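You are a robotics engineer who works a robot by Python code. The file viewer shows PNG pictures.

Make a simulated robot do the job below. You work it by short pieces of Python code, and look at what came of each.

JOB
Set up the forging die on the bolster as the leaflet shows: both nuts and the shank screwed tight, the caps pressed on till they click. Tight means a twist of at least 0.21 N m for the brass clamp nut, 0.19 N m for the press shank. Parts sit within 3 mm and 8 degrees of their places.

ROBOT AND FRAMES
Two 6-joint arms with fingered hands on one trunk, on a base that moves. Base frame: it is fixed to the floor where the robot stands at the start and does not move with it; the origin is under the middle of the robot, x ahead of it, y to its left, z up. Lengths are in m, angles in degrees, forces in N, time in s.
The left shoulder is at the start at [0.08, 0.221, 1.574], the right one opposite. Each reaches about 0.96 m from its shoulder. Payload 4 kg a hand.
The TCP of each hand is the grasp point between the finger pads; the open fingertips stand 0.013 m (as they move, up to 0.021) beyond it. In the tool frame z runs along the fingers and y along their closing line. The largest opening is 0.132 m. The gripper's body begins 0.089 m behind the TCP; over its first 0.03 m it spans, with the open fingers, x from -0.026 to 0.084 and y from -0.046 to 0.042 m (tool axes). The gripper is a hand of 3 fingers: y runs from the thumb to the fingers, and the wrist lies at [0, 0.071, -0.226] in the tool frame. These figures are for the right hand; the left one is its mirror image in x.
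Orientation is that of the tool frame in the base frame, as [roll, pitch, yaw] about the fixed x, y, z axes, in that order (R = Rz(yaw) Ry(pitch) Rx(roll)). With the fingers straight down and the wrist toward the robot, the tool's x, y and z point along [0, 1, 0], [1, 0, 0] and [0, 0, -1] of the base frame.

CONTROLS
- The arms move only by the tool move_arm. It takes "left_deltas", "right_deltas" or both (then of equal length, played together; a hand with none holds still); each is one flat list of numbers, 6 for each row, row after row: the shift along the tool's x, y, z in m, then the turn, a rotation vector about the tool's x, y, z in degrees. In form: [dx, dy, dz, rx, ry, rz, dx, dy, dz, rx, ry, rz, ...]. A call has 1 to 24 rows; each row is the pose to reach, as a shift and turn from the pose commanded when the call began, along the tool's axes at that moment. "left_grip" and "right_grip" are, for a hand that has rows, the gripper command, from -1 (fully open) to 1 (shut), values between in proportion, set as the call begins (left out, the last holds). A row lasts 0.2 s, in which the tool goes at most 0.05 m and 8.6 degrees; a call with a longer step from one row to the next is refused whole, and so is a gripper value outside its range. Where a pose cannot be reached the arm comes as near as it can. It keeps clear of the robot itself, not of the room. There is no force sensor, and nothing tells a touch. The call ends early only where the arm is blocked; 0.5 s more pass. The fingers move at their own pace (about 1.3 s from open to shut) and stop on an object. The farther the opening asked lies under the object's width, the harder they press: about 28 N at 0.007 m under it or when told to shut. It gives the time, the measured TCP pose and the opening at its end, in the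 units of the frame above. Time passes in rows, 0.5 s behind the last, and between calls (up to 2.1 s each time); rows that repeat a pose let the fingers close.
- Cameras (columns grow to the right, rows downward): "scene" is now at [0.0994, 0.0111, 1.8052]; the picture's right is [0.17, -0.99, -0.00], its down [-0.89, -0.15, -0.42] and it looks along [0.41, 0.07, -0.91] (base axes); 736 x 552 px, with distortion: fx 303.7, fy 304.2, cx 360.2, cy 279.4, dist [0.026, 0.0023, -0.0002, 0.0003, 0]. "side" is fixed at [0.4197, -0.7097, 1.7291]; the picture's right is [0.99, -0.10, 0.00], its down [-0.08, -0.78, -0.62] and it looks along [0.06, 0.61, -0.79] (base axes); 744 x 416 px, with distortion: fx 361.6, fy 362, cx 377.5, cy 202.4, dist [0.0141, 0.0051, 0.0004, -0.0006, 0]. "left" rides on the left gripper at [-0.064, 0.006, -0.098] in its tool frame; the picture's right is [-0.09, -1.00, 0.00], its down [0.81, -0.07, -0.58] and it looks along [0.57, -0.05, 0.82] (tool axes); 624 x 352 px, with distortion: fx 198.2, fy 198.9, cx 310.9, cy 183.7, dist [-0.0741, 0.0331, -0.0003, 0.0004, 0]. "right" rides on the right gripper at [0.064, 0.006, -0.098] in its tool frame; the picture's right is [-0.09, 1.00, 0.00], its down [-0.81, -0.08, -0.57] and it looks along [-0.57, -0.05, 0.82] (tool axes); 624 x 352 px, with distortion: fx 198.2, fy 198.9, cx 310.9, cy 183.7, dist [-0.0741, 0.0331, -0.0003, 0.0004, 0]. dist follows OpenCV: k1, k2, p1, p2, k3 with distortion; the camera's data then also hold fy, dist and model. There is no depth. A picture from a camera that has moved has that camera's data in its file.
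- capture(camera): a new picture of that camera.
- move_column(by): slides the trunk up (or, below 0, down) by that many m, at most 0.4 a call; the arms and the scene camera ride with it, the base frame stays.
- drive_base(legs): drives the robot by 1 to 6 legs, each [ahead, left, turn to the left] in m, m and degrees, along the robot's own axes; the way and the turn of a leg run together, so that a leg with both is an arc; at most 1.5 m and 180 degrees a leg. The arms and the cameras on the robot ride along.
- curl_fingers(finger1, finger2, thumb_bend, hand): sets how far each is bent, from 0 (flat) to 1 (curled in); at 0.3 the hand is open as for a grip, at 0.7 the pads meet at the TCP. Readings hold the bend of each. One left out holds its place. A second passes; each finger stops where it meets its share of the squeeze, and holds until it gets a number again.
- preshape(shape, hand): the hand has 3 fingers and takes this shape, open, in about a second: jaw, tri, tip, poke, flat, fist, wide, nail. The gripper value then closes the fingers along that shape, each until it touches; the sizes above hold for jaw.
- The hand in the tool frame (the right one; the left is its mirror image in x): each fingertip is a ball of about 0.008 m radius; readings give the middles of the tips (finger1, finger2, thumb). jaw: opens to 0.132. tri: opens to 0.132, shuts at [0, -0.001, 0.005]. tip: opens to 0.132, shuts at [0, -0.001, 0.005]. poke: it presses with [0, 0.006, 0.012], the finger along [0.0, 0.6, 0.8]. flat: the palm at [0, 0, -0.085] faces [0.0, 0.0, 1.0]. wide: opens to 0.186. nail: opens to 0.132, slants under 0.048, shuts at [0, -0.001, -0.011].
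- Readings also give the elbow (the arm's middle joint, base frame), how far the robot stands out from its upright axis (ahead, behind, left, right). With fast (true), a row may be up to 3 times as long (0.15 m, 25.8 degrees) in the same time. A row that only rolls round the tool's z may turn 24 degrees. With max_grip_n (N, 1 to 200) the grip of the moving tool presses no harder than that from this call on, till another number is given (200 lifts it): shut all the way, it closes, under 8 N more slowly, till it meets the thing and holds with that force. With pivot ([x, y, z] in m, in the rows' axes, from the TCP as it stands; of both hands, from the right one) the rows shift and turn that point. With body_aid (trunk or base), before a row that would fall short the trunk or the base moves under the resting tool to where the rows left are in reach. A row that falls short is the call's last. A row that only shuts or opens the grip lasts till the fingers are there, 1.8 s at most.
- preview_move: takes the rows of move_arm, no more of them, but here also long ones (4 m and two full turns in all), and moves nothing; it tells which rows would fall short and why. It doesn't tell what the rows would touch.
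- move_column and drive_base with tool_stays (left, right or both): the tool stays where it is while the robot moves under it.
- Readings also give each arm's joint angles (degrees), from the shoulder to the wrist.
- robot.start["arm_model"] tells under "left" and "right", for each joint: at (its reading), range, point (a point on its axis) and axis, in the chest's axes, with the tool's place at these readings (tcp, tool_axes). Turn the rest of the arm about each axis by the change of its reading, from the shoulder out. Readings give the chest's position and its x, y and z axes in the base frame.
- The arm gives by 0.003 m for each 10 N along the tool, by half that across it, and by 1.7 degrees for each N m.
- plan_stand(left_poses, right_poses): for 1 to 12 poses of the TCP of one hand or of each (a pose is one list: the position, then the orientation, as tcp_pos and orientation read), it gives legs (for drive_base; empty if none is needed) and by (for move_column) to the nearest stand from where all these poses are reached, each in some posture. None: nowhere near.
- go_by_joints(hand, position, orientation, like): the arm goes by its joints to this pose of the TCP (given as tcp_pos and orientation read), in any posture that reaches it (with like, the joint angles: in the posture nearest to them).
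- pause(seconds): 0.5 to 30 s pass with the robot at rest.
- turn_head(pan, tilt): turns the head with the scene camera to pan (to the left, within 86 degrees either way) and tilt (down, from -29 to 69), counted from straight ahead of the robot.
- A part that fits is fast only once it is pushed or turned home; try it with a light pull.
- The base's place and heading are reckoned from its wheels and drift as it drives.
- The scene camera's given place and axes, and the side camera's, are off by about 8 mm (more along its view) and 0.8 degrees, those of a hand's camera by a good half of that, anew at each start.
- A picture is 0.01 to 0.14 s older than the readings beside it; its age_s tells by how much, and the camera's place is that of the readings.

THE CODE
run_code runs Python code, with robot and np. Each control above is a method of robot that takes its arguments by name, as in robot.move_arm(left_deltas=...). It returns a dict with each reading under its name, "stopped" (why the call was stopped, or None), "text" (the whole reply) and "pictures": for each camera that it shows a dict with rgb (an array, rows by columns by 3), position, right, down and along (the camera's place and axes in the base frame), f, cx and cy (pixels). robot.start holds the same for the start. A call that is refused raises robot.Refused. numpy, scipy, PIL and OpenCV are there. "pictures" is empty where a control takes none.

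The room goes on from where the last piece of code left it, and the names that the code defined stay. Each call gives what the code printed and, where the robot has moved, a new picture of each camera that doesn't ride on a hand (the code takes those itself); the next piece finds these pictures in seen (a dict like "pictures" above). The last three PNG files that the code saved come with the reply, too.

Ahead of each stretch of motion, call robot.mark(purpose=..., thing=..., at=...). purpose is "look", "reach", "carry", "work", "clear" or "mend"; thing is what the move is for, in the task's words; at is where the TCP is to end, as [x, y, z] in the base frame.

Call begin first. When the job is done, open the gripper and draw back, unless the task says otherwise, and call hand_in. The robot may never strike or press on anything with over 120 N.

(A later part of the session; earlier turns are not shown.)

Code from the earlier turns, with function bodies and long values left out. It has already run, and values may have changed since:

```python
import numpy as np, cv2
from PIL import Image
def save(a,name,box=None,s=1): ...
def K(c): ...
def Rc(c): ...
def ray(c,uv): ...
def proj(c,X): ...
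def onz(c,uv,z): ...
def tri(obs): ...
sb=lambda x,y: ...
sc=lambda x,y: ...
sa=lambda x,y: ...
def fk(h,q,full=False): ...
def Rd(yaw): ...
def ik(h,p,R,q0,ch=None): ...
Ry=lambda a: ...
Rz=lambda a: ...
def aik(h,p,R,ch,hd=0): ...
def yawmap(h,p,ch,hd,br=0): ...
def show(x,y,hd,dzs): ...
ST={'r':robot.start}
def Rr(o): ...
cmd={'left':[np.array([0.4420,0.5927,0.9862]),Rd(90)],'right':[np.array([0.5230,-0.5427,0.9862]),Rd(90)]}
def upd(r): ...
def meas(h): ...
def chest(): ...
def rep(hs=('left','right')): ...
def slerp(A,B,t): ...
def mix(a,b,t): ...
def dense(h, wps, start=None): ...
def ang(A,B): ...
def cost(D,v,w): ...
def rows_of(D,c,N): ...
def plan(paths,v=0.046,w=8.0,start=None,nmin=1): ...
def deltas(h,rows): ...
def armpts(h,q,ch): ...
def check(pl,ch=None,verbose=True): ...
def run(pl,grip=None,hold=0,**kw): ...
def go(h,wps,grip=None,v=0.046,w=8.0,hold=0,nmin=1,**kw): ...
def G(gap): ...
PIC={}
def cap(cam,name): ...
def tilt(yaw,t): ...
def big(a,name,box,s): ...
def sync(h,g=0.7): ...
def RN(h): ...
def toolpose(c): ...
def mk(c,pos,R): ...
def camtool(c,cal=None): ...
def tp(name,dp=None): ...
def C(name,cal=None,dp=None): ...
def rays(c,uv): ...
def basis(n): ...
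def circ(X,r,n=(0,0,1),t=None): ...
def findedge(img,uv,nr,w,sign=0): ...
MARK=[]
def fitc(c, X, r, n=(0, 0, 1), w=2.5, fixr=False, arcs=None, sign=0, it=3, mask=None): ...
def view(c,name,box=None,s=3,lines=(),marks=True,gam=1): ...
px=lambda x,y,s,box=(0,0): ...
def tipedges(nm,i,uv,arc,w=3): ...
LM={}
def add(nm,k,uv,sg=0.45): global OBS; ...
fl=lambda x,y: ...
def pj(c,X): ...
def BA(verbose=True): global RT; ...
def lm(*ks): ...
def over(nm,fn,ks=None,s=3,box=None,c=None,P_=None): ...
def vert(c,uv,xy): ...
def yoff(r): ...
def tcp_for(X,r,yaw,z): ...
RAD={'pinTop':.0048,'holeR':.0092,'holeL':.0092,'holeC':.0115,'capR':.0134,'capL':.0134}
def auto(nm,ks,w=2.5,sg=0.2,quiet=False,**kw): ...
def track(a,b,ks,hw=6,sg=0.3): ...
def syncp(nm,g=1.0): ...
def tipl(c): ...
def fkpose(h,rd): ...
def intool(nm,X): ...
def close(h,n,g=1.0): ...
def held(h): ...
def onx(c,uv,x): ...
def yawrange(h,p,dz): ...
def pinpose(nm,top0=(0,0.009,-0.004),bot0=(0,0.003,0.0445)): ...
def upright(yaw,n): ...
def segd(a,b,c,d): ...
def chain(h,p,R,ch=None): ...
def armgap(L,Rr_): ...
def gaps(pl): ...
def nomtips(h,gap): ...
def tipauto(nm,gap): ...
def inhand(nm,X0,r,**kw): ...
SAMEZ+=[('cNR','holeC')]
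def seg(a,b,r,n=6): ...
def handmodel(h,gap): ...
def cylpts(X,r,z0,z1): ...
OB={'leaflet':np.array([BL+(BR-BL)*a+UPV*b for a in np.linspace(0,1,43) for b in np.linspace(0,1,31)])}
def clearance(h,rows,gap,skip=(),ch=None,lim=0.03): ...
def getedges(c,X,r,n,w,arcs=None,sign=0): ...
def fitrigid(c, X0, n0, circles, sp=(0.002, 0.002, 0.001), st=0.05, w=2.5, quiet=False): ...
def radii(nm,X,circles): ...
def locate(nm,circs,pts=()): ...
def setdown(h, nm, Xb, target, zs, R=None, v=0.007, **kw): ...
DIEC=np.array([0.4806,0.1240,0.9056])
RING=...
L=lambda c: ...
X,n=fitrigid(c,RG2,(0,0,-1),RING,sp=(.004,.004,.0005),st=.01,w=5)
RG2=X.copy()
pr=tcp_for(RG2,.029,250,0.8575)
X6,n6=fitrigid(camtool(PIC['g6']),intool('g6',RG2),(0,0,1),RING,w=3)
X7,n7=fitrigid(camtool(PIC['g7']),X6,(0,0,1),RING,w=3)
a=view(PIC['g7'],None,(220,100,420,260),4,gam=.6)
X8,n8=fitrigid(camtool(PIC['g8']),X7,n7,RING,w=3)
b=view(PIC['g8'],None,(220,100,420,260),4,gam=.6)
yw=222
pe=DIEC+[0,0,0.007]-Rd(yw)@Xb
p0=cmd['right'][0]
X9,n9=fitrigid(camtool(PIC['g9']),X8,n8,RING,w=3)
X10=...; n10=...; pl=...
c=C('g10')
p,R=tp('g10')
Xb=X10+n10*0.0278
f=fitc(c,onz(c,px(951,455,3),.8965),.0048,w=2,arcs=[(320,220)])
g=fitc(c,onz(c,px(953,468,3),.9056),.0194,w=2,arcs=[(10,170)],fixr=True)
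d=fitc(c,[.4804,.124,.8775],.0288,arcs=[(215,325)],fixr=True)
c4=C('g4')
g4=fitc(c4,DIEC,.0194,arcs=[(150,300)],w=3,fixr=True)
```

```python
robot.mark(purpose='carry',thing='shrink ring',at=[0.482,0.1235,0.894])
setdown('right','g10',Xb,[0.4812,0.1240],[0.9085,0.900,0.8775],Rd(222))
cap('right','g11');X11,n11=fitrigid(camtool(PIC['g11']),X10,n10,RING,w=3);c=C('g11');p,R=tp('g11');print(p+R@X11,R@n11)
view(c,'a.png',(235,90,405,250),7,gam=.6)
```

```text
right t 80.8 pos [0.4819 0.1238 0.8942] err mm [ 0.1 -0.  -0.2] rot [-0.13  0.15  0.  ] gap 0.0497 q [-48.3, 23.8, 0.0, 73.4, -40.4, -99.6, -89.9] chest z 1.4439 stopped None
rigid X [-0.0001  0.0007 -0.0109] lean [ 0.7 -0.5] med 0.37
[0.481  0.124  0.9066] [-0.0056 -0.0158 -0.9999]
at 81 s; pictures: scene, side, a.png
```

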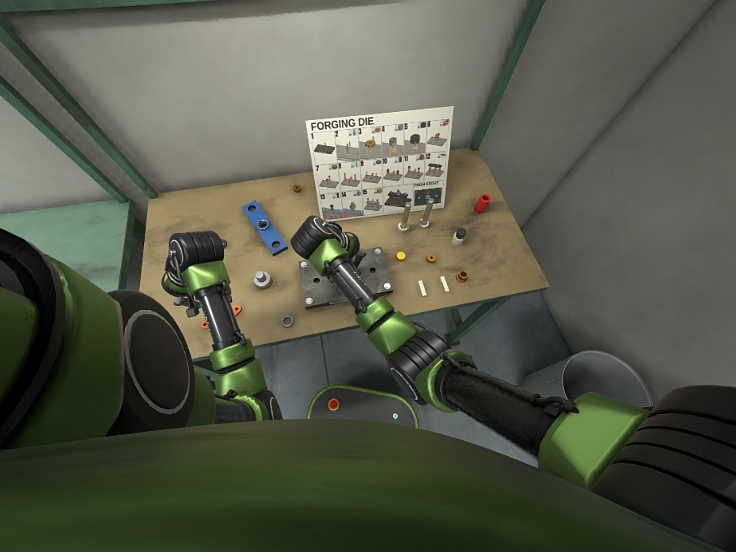

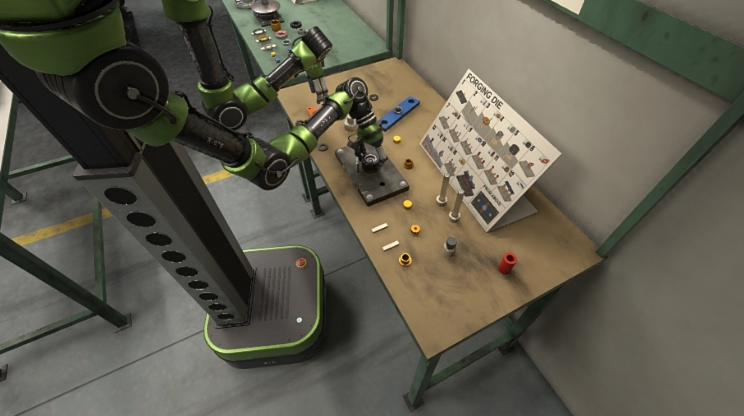

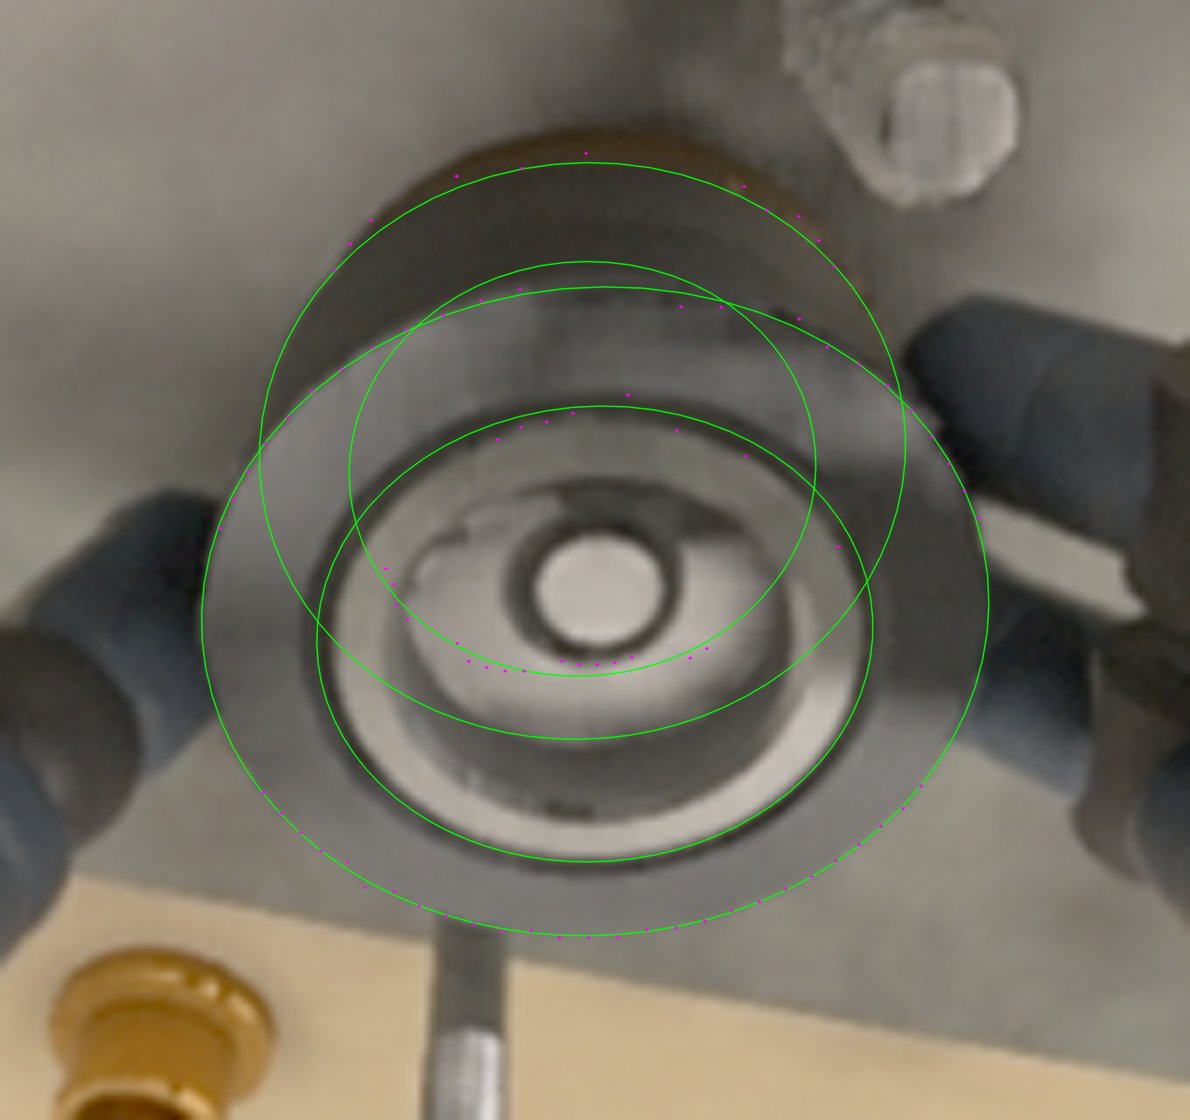

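```python
robot.mark(purpose='clear',thing='shrink ring',at=[0.591,-0.128,0.90])
close('right',14,G(0.072))
cap('right','g12');c=C('g12');print('ring',fitc(c,[.481,.124,.9056],.0292,arcs=[(20,160),(195,235),(305,345)]),'die',fitc(c,[.481,.124,.9056],.0193));MARK.clear()
OB['ringtop']=cylpts(DIEC,.03,.866,.9056);del OB['die']
pn=tcp_for(LM['nutR'],.0145,235,0.90);p0=cmd['right'][0]
pl=plan({'right':[(p0+[0,0,0.06],None,0.02,0.7),(pn+[-0.02,0.03,0.045],235,0.04),(pn,235,0,0.6)]});check(pl);print(clearance('right',pl['right'],.072))
run(pl);rep('right');cap('right','n1')
c=C('n1');X=LM['nutR'];view(c,'b.png',(250,90,390,200),9,[proj(c,circ(X,.0145))],gam=.8)
c=C('f1');FZ=0.8465
fc=fitc(c,onz(c,px(970,365,3),FZ),.0175,w=3,arcs=[(190,350)]);fc2=fitc(c,onz(c,px(970,365,3),FZ),.0175,w=3);h1=fitc(c,onz(c,px(825,389,3),FZ),.0048);h2=fitc(c,onz(c,px(1120,345,3),FZ),.0048)
print(fc2,h1,h2,np.linalg.norm(h1['X']-h2['X']),np.degrees(np.arctan2(*(h1['X']-h2['X'])[1::-1])),sep='\n')
o=fitc(c,fc2['X'],.029,arcs=[(70,110),(250,290)]);print('outer',o)
e=fitc(c,h1['X'],.011,arcs=[(110,240)]);print('end',e)
view(c,'a.png',(250,75,400,165),10,gam=.8)
```

```text
right t 81.9 pos [0.4811 0.1248 0.8952] err mm [-0.7  1.   0.8] rot [-0.13  0.15  0.  ] gap 0.0713 q [-48.4, 23.9, 0.0, 73.2, -40.4, -99.6, -89.8] chest z 1.444 stopped None
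tips [[0.0121, 0.0442, 0.0052], [-0.0124, 0.044, 0.0052], [0.0, -0.0445, 0.003]] [0.48, 0.48, 0.49]
ring {'X': array([0.4799, 0.1247, 0.9056]), 'r': np.float64(0.028555515184333354), 'uv': array([318.8535, 181.9027]), 'med': 0.20460736474939287, 'n': 39} die {'X': array([0.4805, 0.125 , 0.9056]), 'r': np.float64(0.0196546725934864), 'uv': array([318.6225, 183.0388]), 'med': 0.1264049419011453, 'n': 72}
right 10 rows; margins [14, 10, 12, 16, 20, 24, 28, 33, 37, 39] max jump 6 end q [ -16.   14.    0.   87.  -31.  -76. -129.] elbow z min 1.09
{'ringtop': 0.006, 'studNtop': 0.016}
right t 85.1 pos [ 0.5928 -0.1262  0.8989] err mm [ 0.6  2.6 -1.1] rot [ 0.16 -0.11 -0.1 ] gap 0.0715 q [-16.3, 14.2, 0.0, 88.1, -30.9, -76.6, -128.3] chest z 1.4431 stopped None
{'X': array([0.3017, 0.4484, 0.8465]), 'r': np.float64(0.01822275124492562), 'uv': array([322.7398, 122.0836]), 'med': 0.09209179244818616, 'n': 72}
{'X': array([0.3311, 0.4124, 0.8465]), 'r': np.float64(0.004726386066333191), 'uv': array([274.5907, 129.4978]), 'med': 0.052950380422171185, 'n': 72}
{'X': array([0.2723, 0.4844, 0.8465]), 'r': np.float64(0.004640892636610114), 'uv': array([372.801 , 114.8501]), 'med': 0.07725615258067167, 'n': 72}
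0.0929921135373875
-50.784524633941494
outer {'X': array([0.3018, 0.4484, 0.8465]), 'r': np.float64(0.02896295360342143), 'uv': array([322.6061, 122.2059]), 'med': 0.07607959786864726, 'n': 16}
end {'X': array([0.331 , 0.4125, 0.8465]), 'r': np.float64(0.011767495153004197), 'uv': array([274.7033, 129.4914]), 'med': 0.05208741114954588, 'n': 27}
at 85 s; pictures: scene, side, b.png, a.png
```

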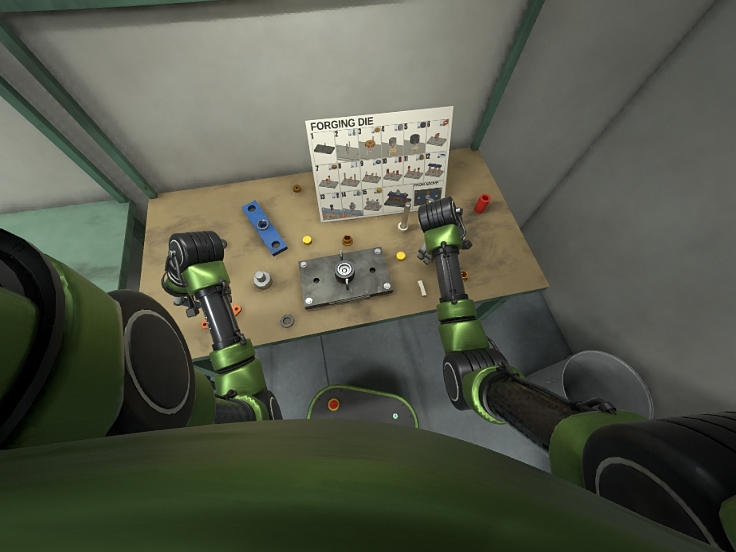

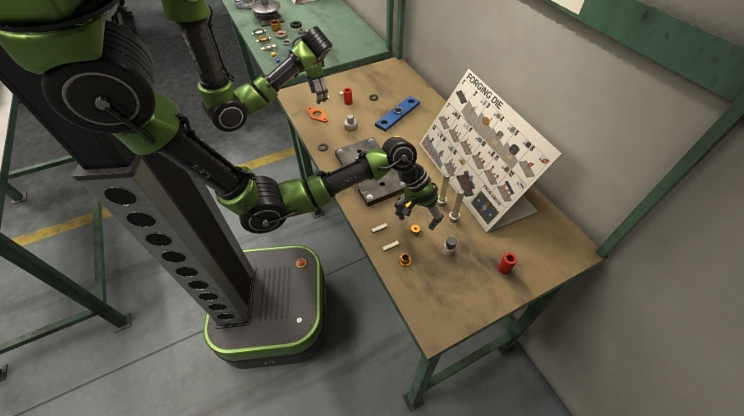

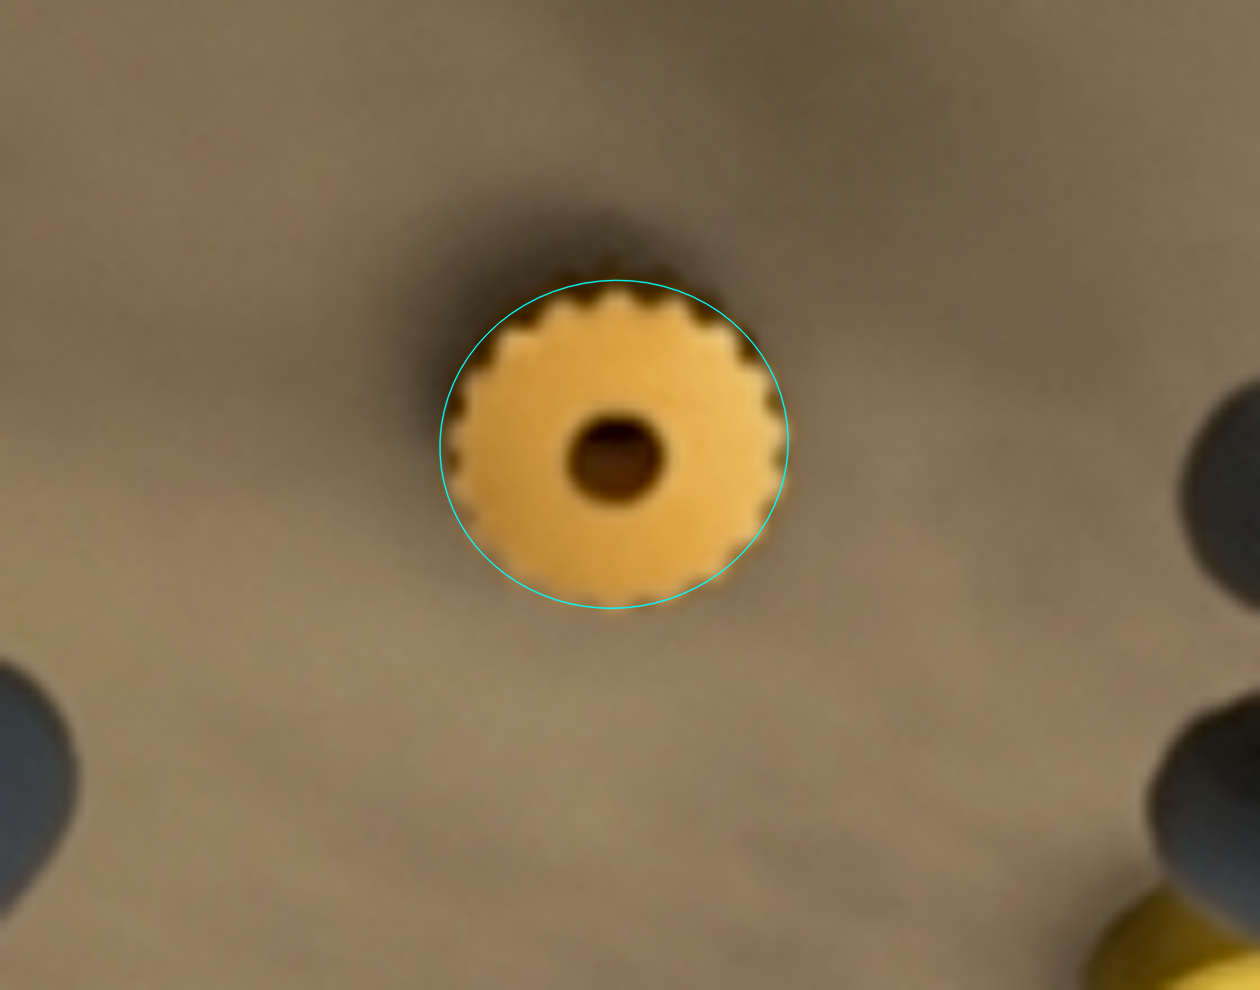

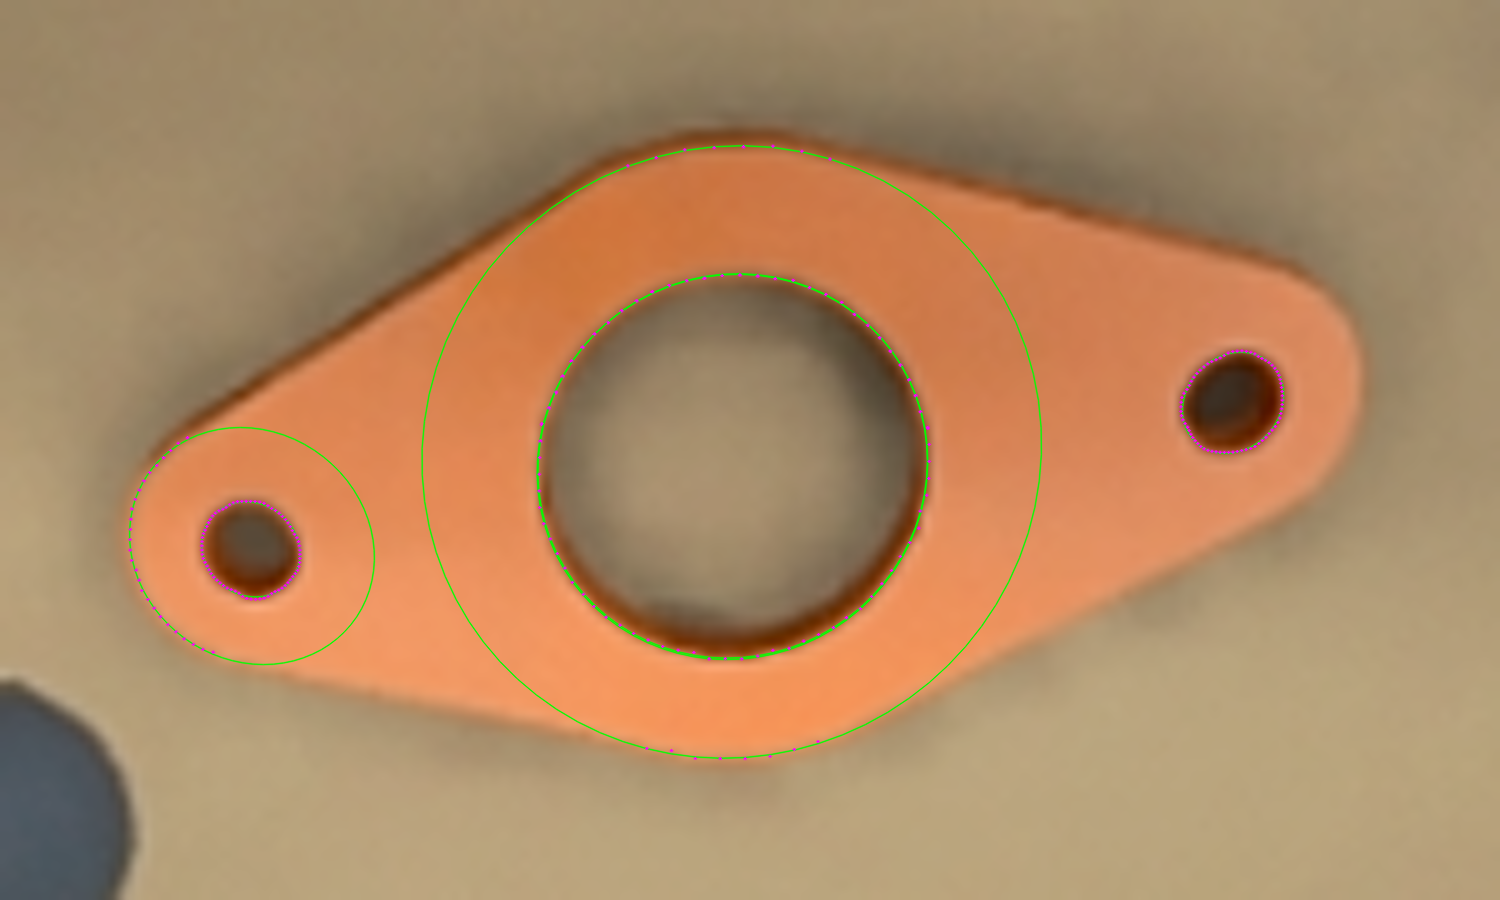

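```python
FZ=0.8485
c=C('f1');h1=fitc(c,onz(c,px(825,389,3),FZ),.0046);h2=fitc(c,onz(c,px(1120,345,3),FZ),.0046);fc=fitc(c,onz(c,px(970,365,3),FZ),.018);MARK.clear()
LM['fl1']=h1['X'];LM['fl2']=h2['X'];RAD.update(fl1=.0046,fl2=.0046,flange=.018);add('f1','fl1',h1['uv'],.2);add('f1','fl2',h2['uv'],.2);add('f1','flange',fc['uv'],.2);SAMEZ+=[('fl1','flange'),('fl2','flange')]
locate('f1',[],[('cFL',(306,606),.7),('redLtop',(949,786),.6),('washerF',(880,801),.6),('blueF',(697,898),.6)]);syncp('f1',.8)
RAD['nutR']=.0041;auto('n1',['nutR']);MARK.clear();BA(False);syncp('n1',.7);lm('flange','fl1','fl2','nutR')
ch=np.array([0.005,0,1.586]);FC=LM['flange']
for p,y in [((*FC[:2],.88),119),((*FC[:2],.85),119),((*FC[:2],.84),119),((*FC[:2],.87),100),((*FC[:2],.90),70),((.48,.124,.955),11),((.48,.124,.92),11)]: print(p,y,round(aik('left',np.array(p),Rd(y),ch)[0][1],1))
print(aik('right',*cmd['right'],ch)[0][1],ST['r']['trunk travel left (down, up)'])
```

```text
tp-cmd mm [ 2.7  1.  -1. ] [-0.17 -0.38 -0.12]
n1 nutR d mm [0.3 0.6] r 4.11 med 0.05 n 72
flange [0.3014 0.4484 0.8487] [0.7 0.7 2. ]
fl1 [0.3306 0.4126 0.8487] [0.9 0.5 2. ]
fl2 [0.2723 0.484  0.8487] [0.5 1.1 2. ]
nutR [ 0.5909 -0.1275  0.8548] [0.4 0.5 0.5]
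(np.float64(0.3014238286195144), np.float64(0.4483565049335697), 0.88) 119 -1.8
(np.float64(0.3014238286195144), np.float64(0.4483565049335697), 0.85) 119 3.9
(np.float64(0.3014238286195144), np.float64(0.4483565049335697), 0.84) 119 5.9
(np.float64(0.3014238286195144), np.float64(0.4483565049335697), 0.87) 100 3.7
(np.float64(0.3014238286195144), np.float64(0.4483565049335697), 0.9) 70 10.1
(0.48, 0.124, 0.955) 11 5.4
(0.48, 0.124, 0.92) 11 10.5
34.47256844661406 [-0.696, 0.144]
at 85 s; pictures: none, as the robot has not moved
```

```python
ph=np.array([FC[0],FC[1],0.866])-Rd(117)@[0,0.001,0]
robot.mark(purpose='reach',thing='clamp flange',at=ph.tolist())
upd(robot.move_column(by=0.14,tool_stays='both'));rep()
r=upd(robot.preshape(shape='nail',hand='left'));print(r['left_fingertips'],r['left_finger_gap'],r['left_bend'])
pl=plan({'left':[(ph+[0,0,0.014],100,0.004),(ph,117)]});check(pl);print(clearance('left',pl['left'],.132),clearance('left',pl['left'],.07))
run(pl,{'left':G(0.068)},max_grip_n=5);rep('left');r=ST['r'];print(r['left_fingertips'],r['left_bend'])
cap('left','f2');c=C('f2');view(c,'a.png',(170,70,450,270),6,tipl(c)+[proj(c,circ(LM[k],RAD[k])) for k in('fl1','fl2','flange')],gam=.8)
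```

```text
left t 87.7 pos [0.313  0.4405 0.9375] err mm [ 0.8 -0.3 -1.7] rot [-0.01 -0.1  -0.01] gap 0.0519 q [31.1, -11.6, 0.0, 100.6, -39.5, -85.1, -94.0] chest z 1.5825 stopped None
right t 87.7 pos [ 0.5929 -0.1257  0.8986] err mm [ 0.5  2.4 -0.9] rot [0.   0.27 0.04] gap 0.0715 q [-16.3, 17.0, 0.0, 60.7, -37.0, -56.2, -113.5] chest z 1.5825 stopped None
[[-0.0116, 0.0732, 0.0058], [0.0118, 0.0728, 0.0048], [-0.0002, -0.0741, 0.0049]] 0.132 [0.3, 0.3, 0.3]
left 13 rows; margins [27, 23, 19, 16, 12, 9, 7, 5, 3, 2, 1, 0, 0] max jump 7 end q [  42.    3.    0.   72.  -11. -115.  -16.] elbow z min 1.206
{} {}
left t 91.8 pos [0.3016 0.4483 0.8659] err mm [ 1.1  0.4 -0.1] rot [-0.22 -0.   -0.  ] gap 0.0681 q [42.7, 3.5, 0.0, 72.5, -10.8, -114.5, -16.8] chest z 1.5823 stopped None
[[-0.0119, 0.0423, 0.0028], [0.0123, 0.0415, 0.0018], [0.0008, -0.0429, 0.0014]] [0.5, 0.5, 0.48]
at 92 s; pictures: scene, side, a.png
```

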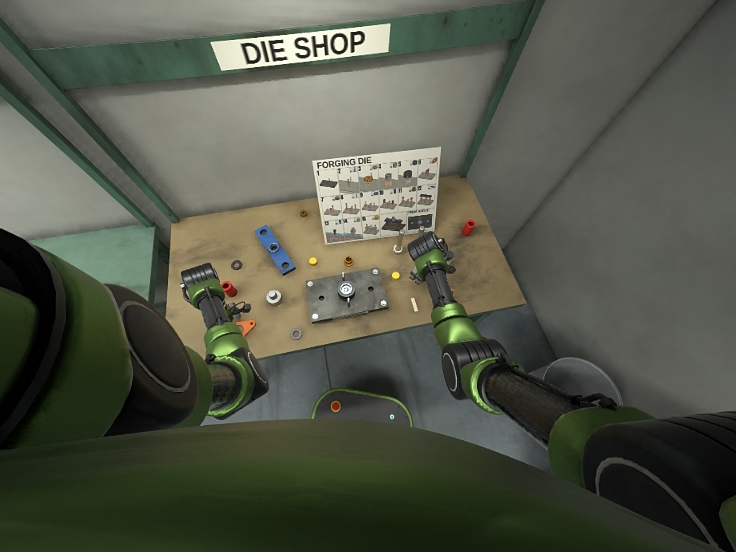

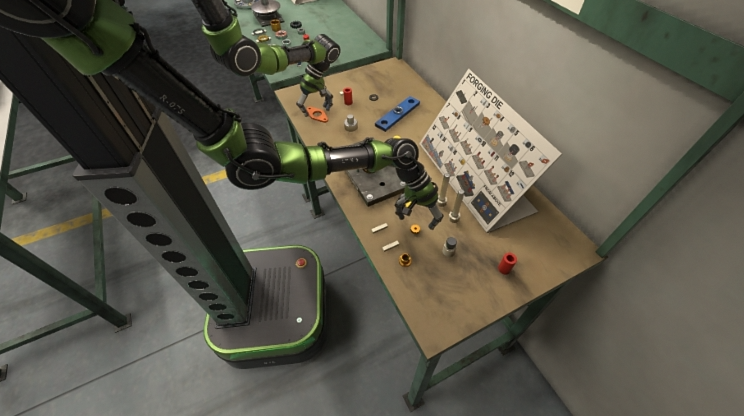

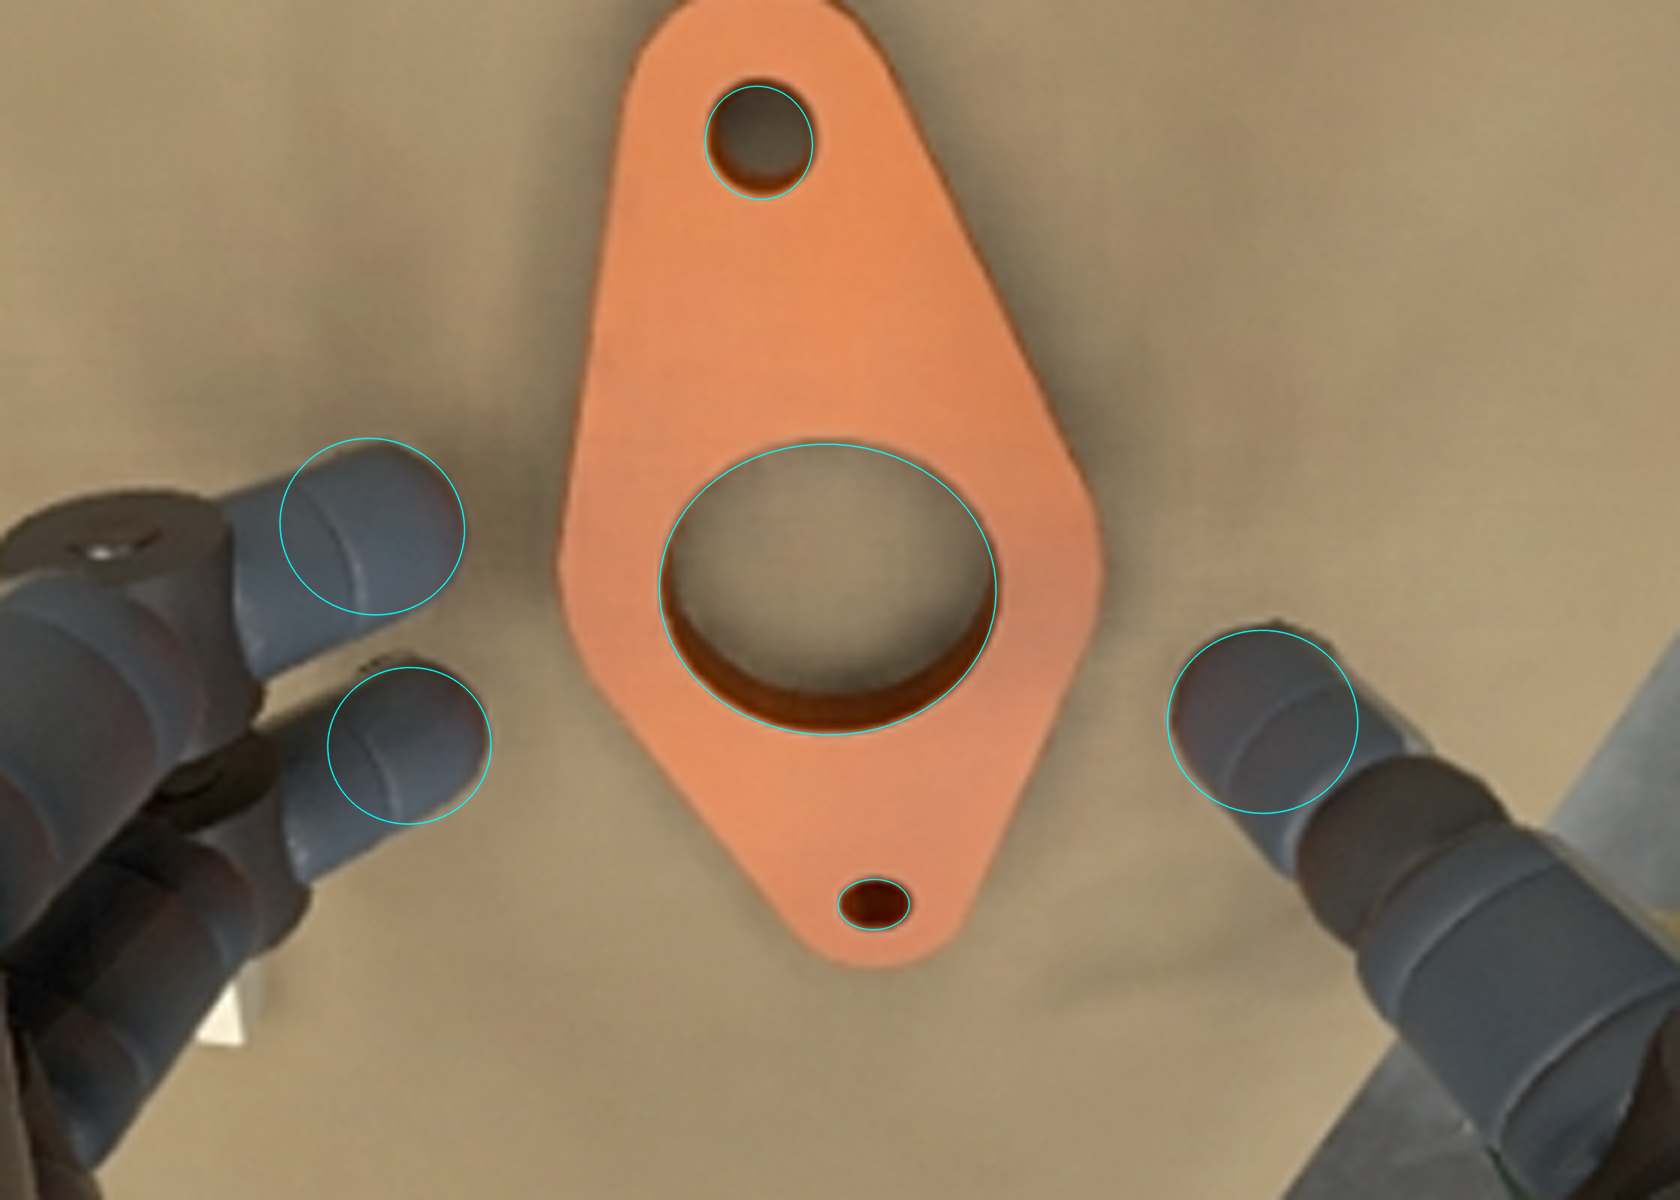

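```python
auto('f2',['fl1','fl2','flange']);MARK.clear();BA(False);lm('flange','fl1','fl2');syncp('f2')
ct=camtool(PIC['f2']);print('distal joint',onx(ct,px(115,540,6,(170,70)),-.022),onx(ct,px(1400,850,6,(170,70)),0))
FC=LM['flange'].copy();FA=np.degrees(np.arctan2(*(LM['fl2']-LM['fl1'])[1::-1]));print(FA,np.linalg.norm(LM['fl2']-LM['fl1']))
c=C('f2');print('inner wall bottom',[(d,(fitc(c,FC-[0,0,d],.018,fixr=True,arcs=[(40,140)],w=1.5)['X']-FC).round(4)) for d in(.007,.008,.009)]);MARK.clear()
pg=np.array([FC[0],FC[1],0.856])-Rd(120)@[0,0.0008,0]
go('left',[(pg,120)],grip=G(0.060),v=0.004);r=ST['r'];print(r['left_fingertips'],r['left_bend'])
cap('left','f3');c=C('f3');view(c,'a.png',(190,110,430,250),7,tipl(c),gam=.7)
```

```text
f2 fl1 d mm [ 0.  -0.6] r 4.72 med 0.04 n 72
f2 fl2 d mm [-0.2 -0.2] r 4.69 med 0.05 n 72
f2 flange d mm [ 0.  -0.6] r 18.17 med 0.07 n 72
flange [0.3015 0.4481 0.8488] [0.4 0.5 1.1]
fl1 [0.3306 0.4124 0.8488] [0.5 0.4 1.1]
fl2 [0.2723 0.4838 0.8489] [0.4 0.7 1.1]
distal joint [-0.022   0.0518 -0.0198] [ 0.     -0.0499 -0.0172]
129.22545570744828 0.09219146930828037
inner wall bottom [(0.007, array([ 0.0002, -0.0002, -0.007 ])), (0.008, array([-0.0002,  0.0004, -0.008 ])), (0.009, array([-0.0006,  0.001 , -0.009 ]))]
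left t 93.1 pos [0.3011 0.4487 0.8552] err mm [ 0.3  1.  -0.8] rot [ 0.15 -0.26  0.1 ] gap 0.0619 q [43.2, 3.8, 0.0, 70.4, -9.1, -112.8, -13.7] chest z 1.5823 stopped None
[[-0.0124, 0.0374, -0.0017], [0.0121, 0.0375, -0.0024], [0.0002, -0.0387, -0.0032]] [0.53, 0.54, 0.48]
at 93 s; pictures: scene, side, a.png
```

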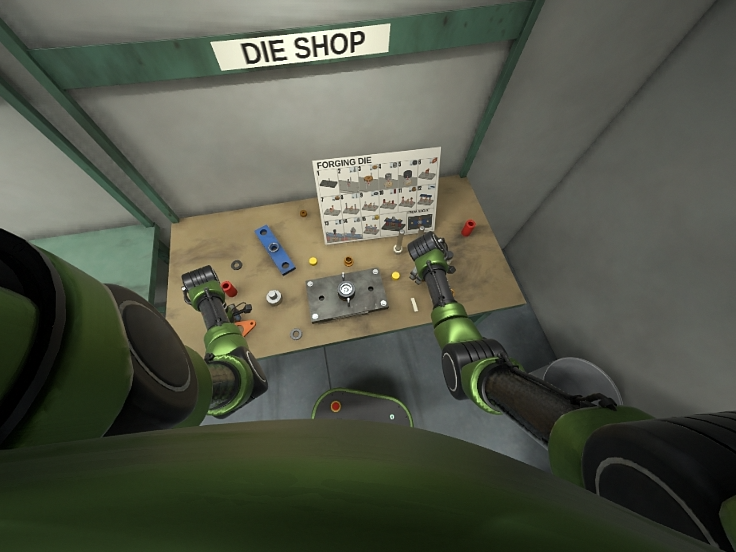

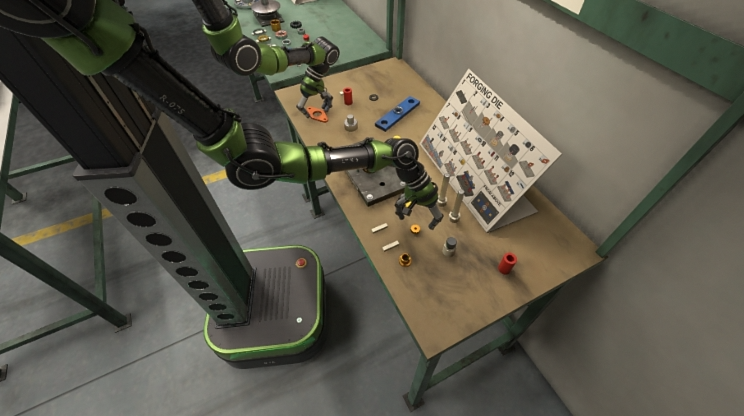

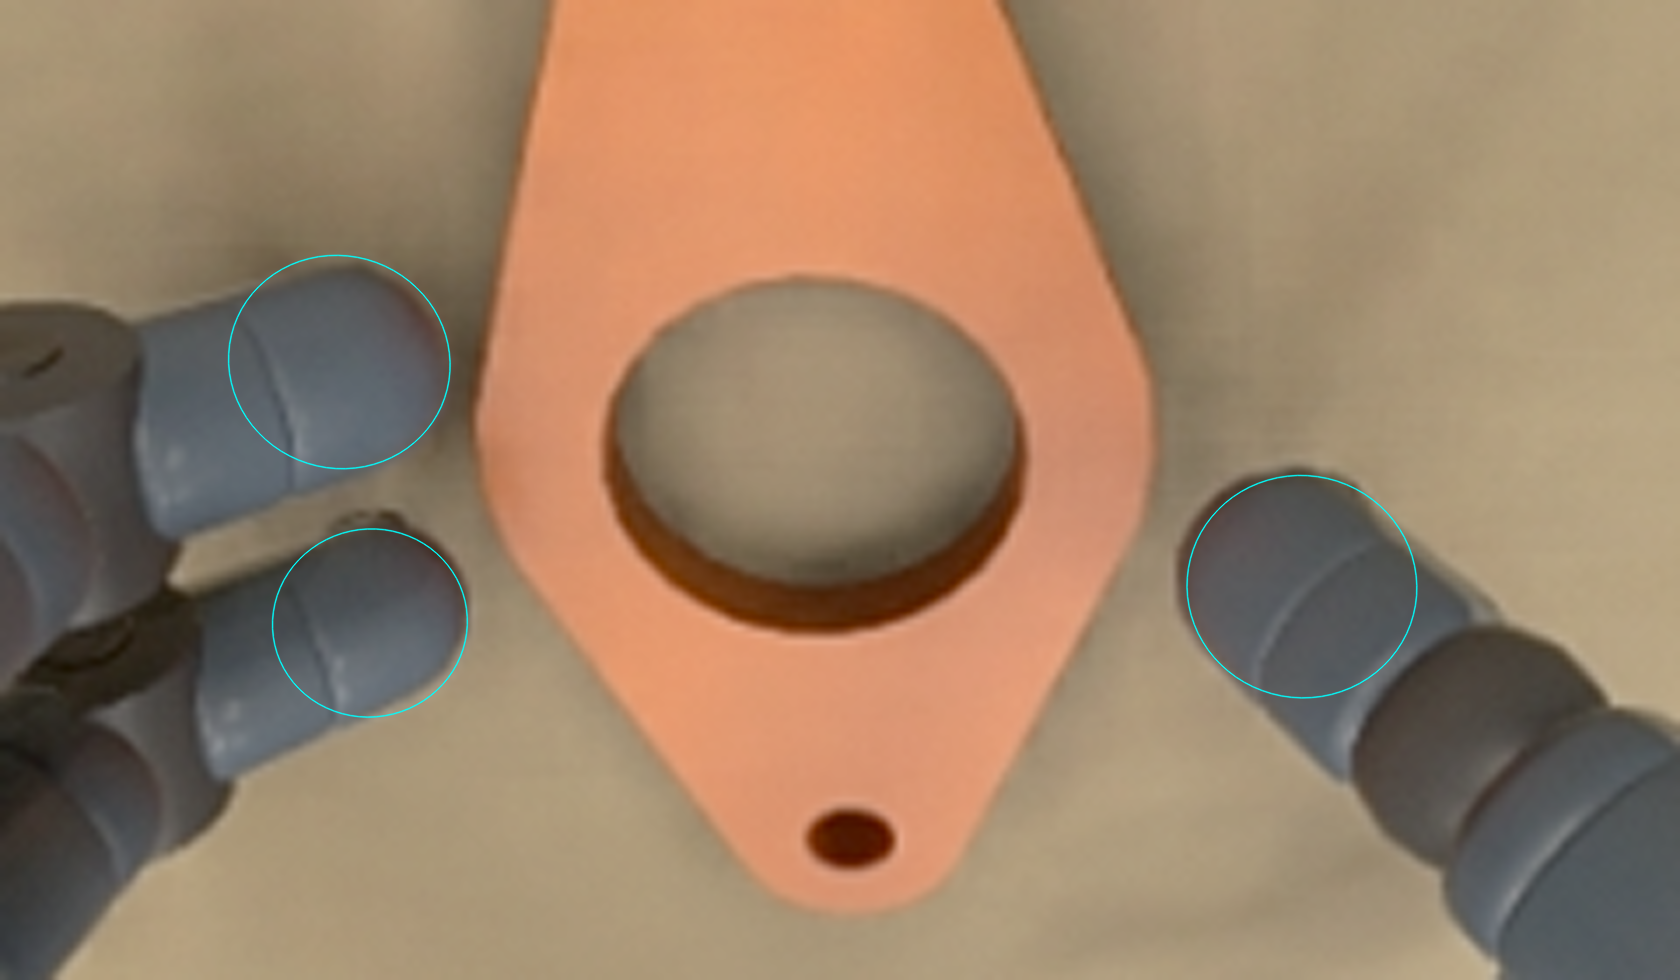

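```python
R=Rd(120);at=lambda z:(np.array([pg[0],pg[1],z]),R)
robot.mark(purpose='reach',thing='clamp flange',at=[pg[0],pg[1],0.841])
run({'left':[at(.852),at(.849),at(.8472)]});rep('left');print(ST['r']['left_fingertips'])
run({'left':[at(.845),at(.843),at(.8415),at(.841),at(.841),at(.841)]},{'left':1},max_grip_n=5);rep('left');print(ST['r']['left_fingertips'],ST['r']['left_bend'])
cap('left','f4');c=C('f4');view(c,'a.png',(190,110,430,270),7,tipl(c),gam=.7);print(tp('f4')[0])
```

```text
left t 94.2 pos [0.2998 0.4477 0.8462] err mm [-1.  0. -1.] rot [ 0.1  -0.17  0.1 ] gap 0.0601 q [43.1, 4.5, 0.0, 68.1, -9.0, -111.3, -13.4] chest z 1.5824 stopped None
[[-0.0121, 0.0377, -0.0032], [0.0119, 0.0387, -0.0032], [0.0003, -0.0393, -0.0032]]
left t 95.5 pos [0.3003 0.4476 0.8422] err mm [-0.5 -0.1  1.2] rot [ 0.1  -0.17  0.1 ] gap 0.0471 q [43.1, 4.9, 0.0, 66.6, -8.9, -110.3, -13.2] chest z 1.5824 stopped None
[[-0.0119, 0.0335, -0.01], [0.0122, 0.0315, -0.0099], [-0.0003, -0.0322, -0.012]] [0.58, 0.59, 0.48]
[0.3002 0.4474 0.8421]
at 96 s; pictures: scene, side, a.png
```

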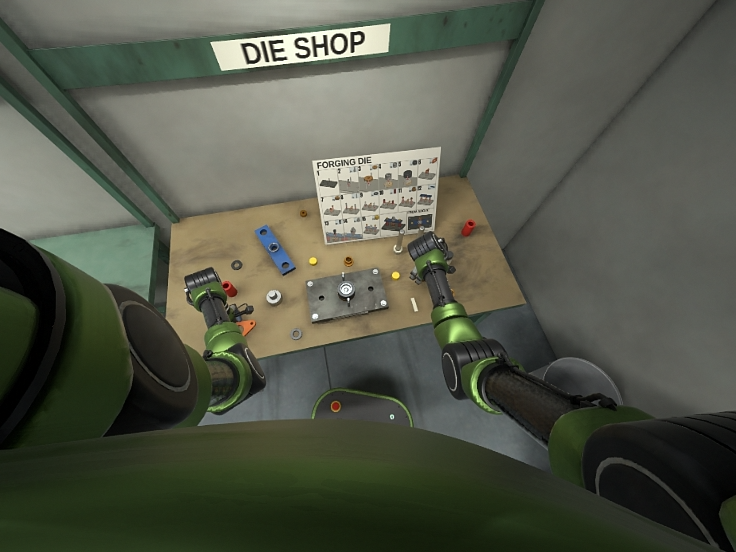

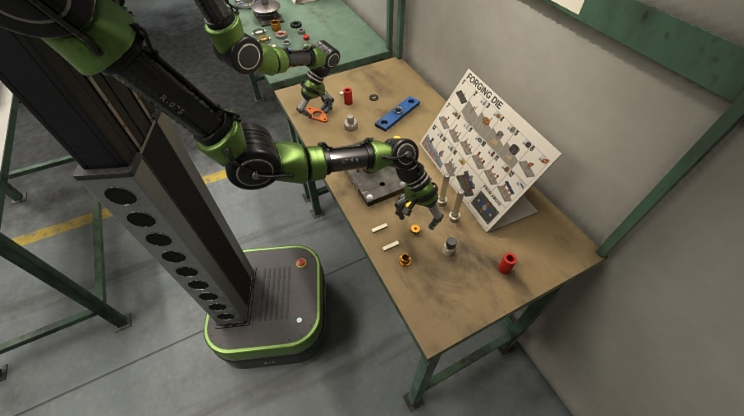

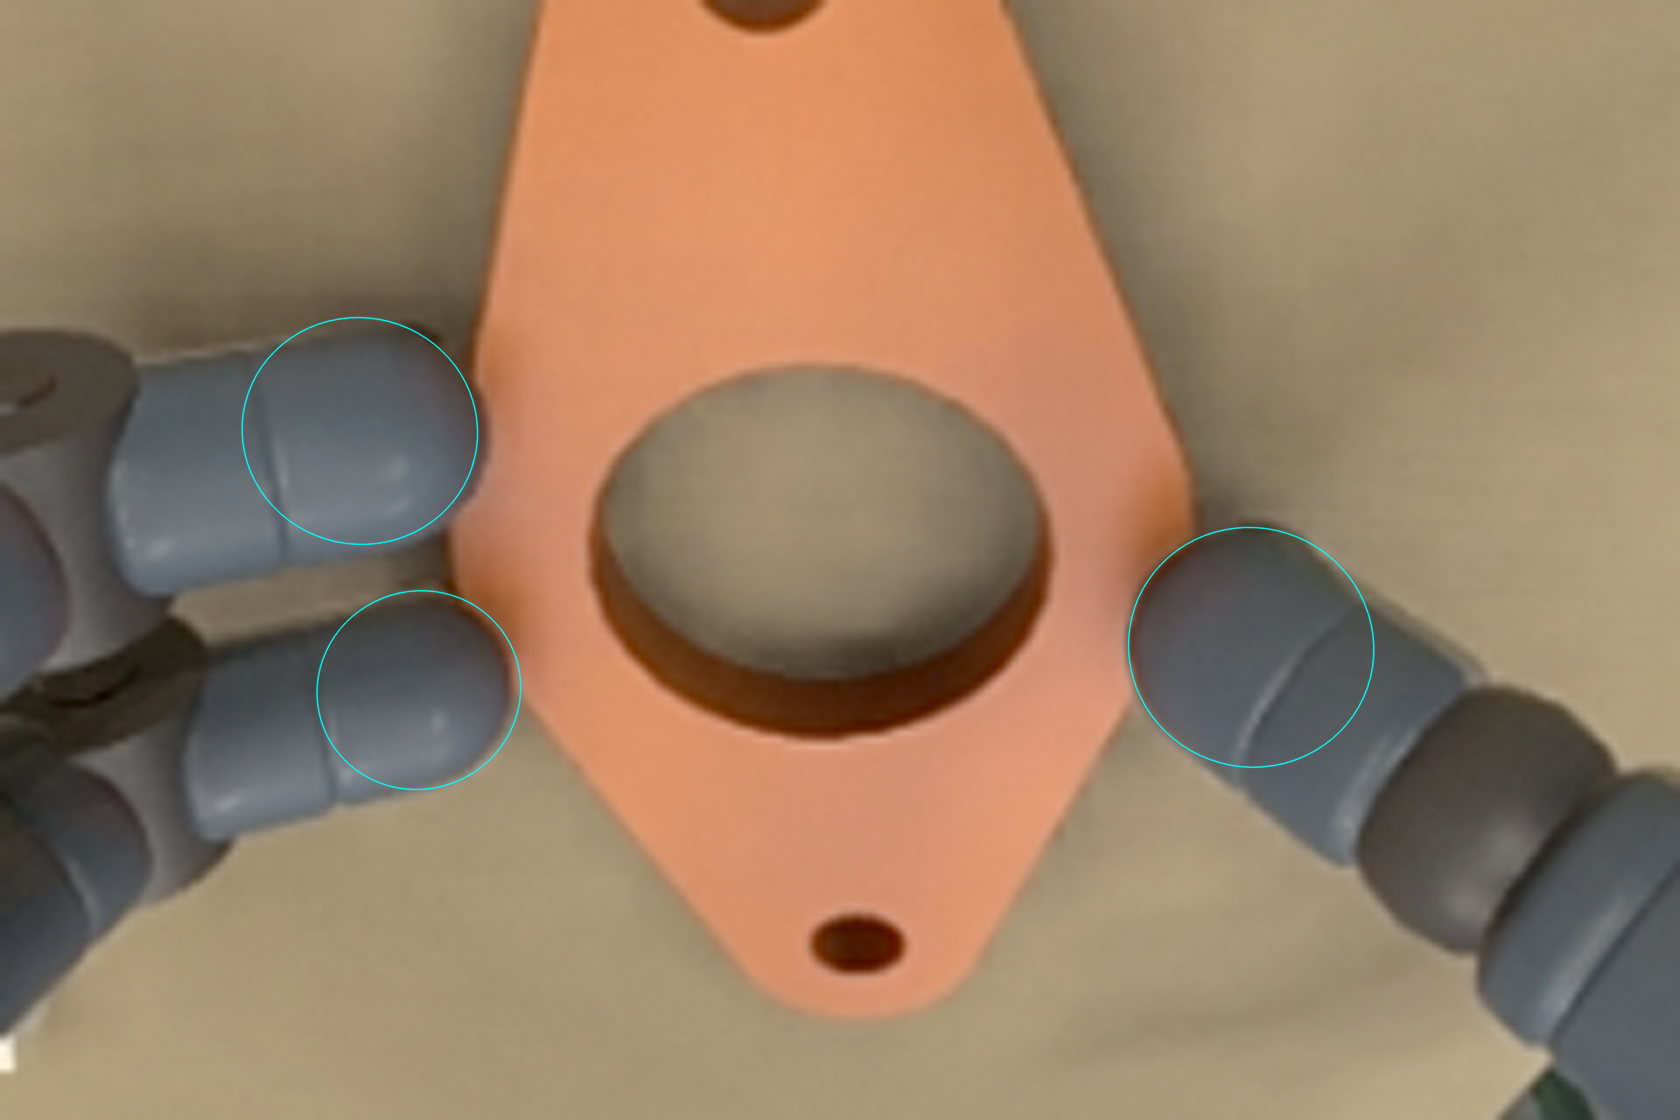

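```python
robot.mark(purpose='carry',thing='clamp flange',at=[0.48,0.124,0.935])
run({'left':[at(.844),at(.848),at(.852)]});rep('left');print(ST['r']['left_fingertips'],ST['r']['left_bend'])
cap('left','f5');c=C('f5');view(c,'a.png',(190,60,430,270),6,tipl(c),gam=.7);print(tp('f5')[0])
```

```text
left t 96.7 pos [0.3007 0.4482 0.8514] err mm [-0.1  0.5 -0.6] rot [ 0.15 -0.26  0.1 ] gap 0.0355 q [43.1, 4.1, 0.0, 69.3, -9.0, -112.1, -13.6] chest z 1.5823 stopped None
[[-0.012, 0.0258, -0.0109], [0.0121, 0.0258, -0.0106], [0.0005, -0.0246, -0.013]] [0.64, 0.64, 0.48]
[0.3008 0.4473 0.8511]
at 98 s; pictures: scene, side, a.png
```

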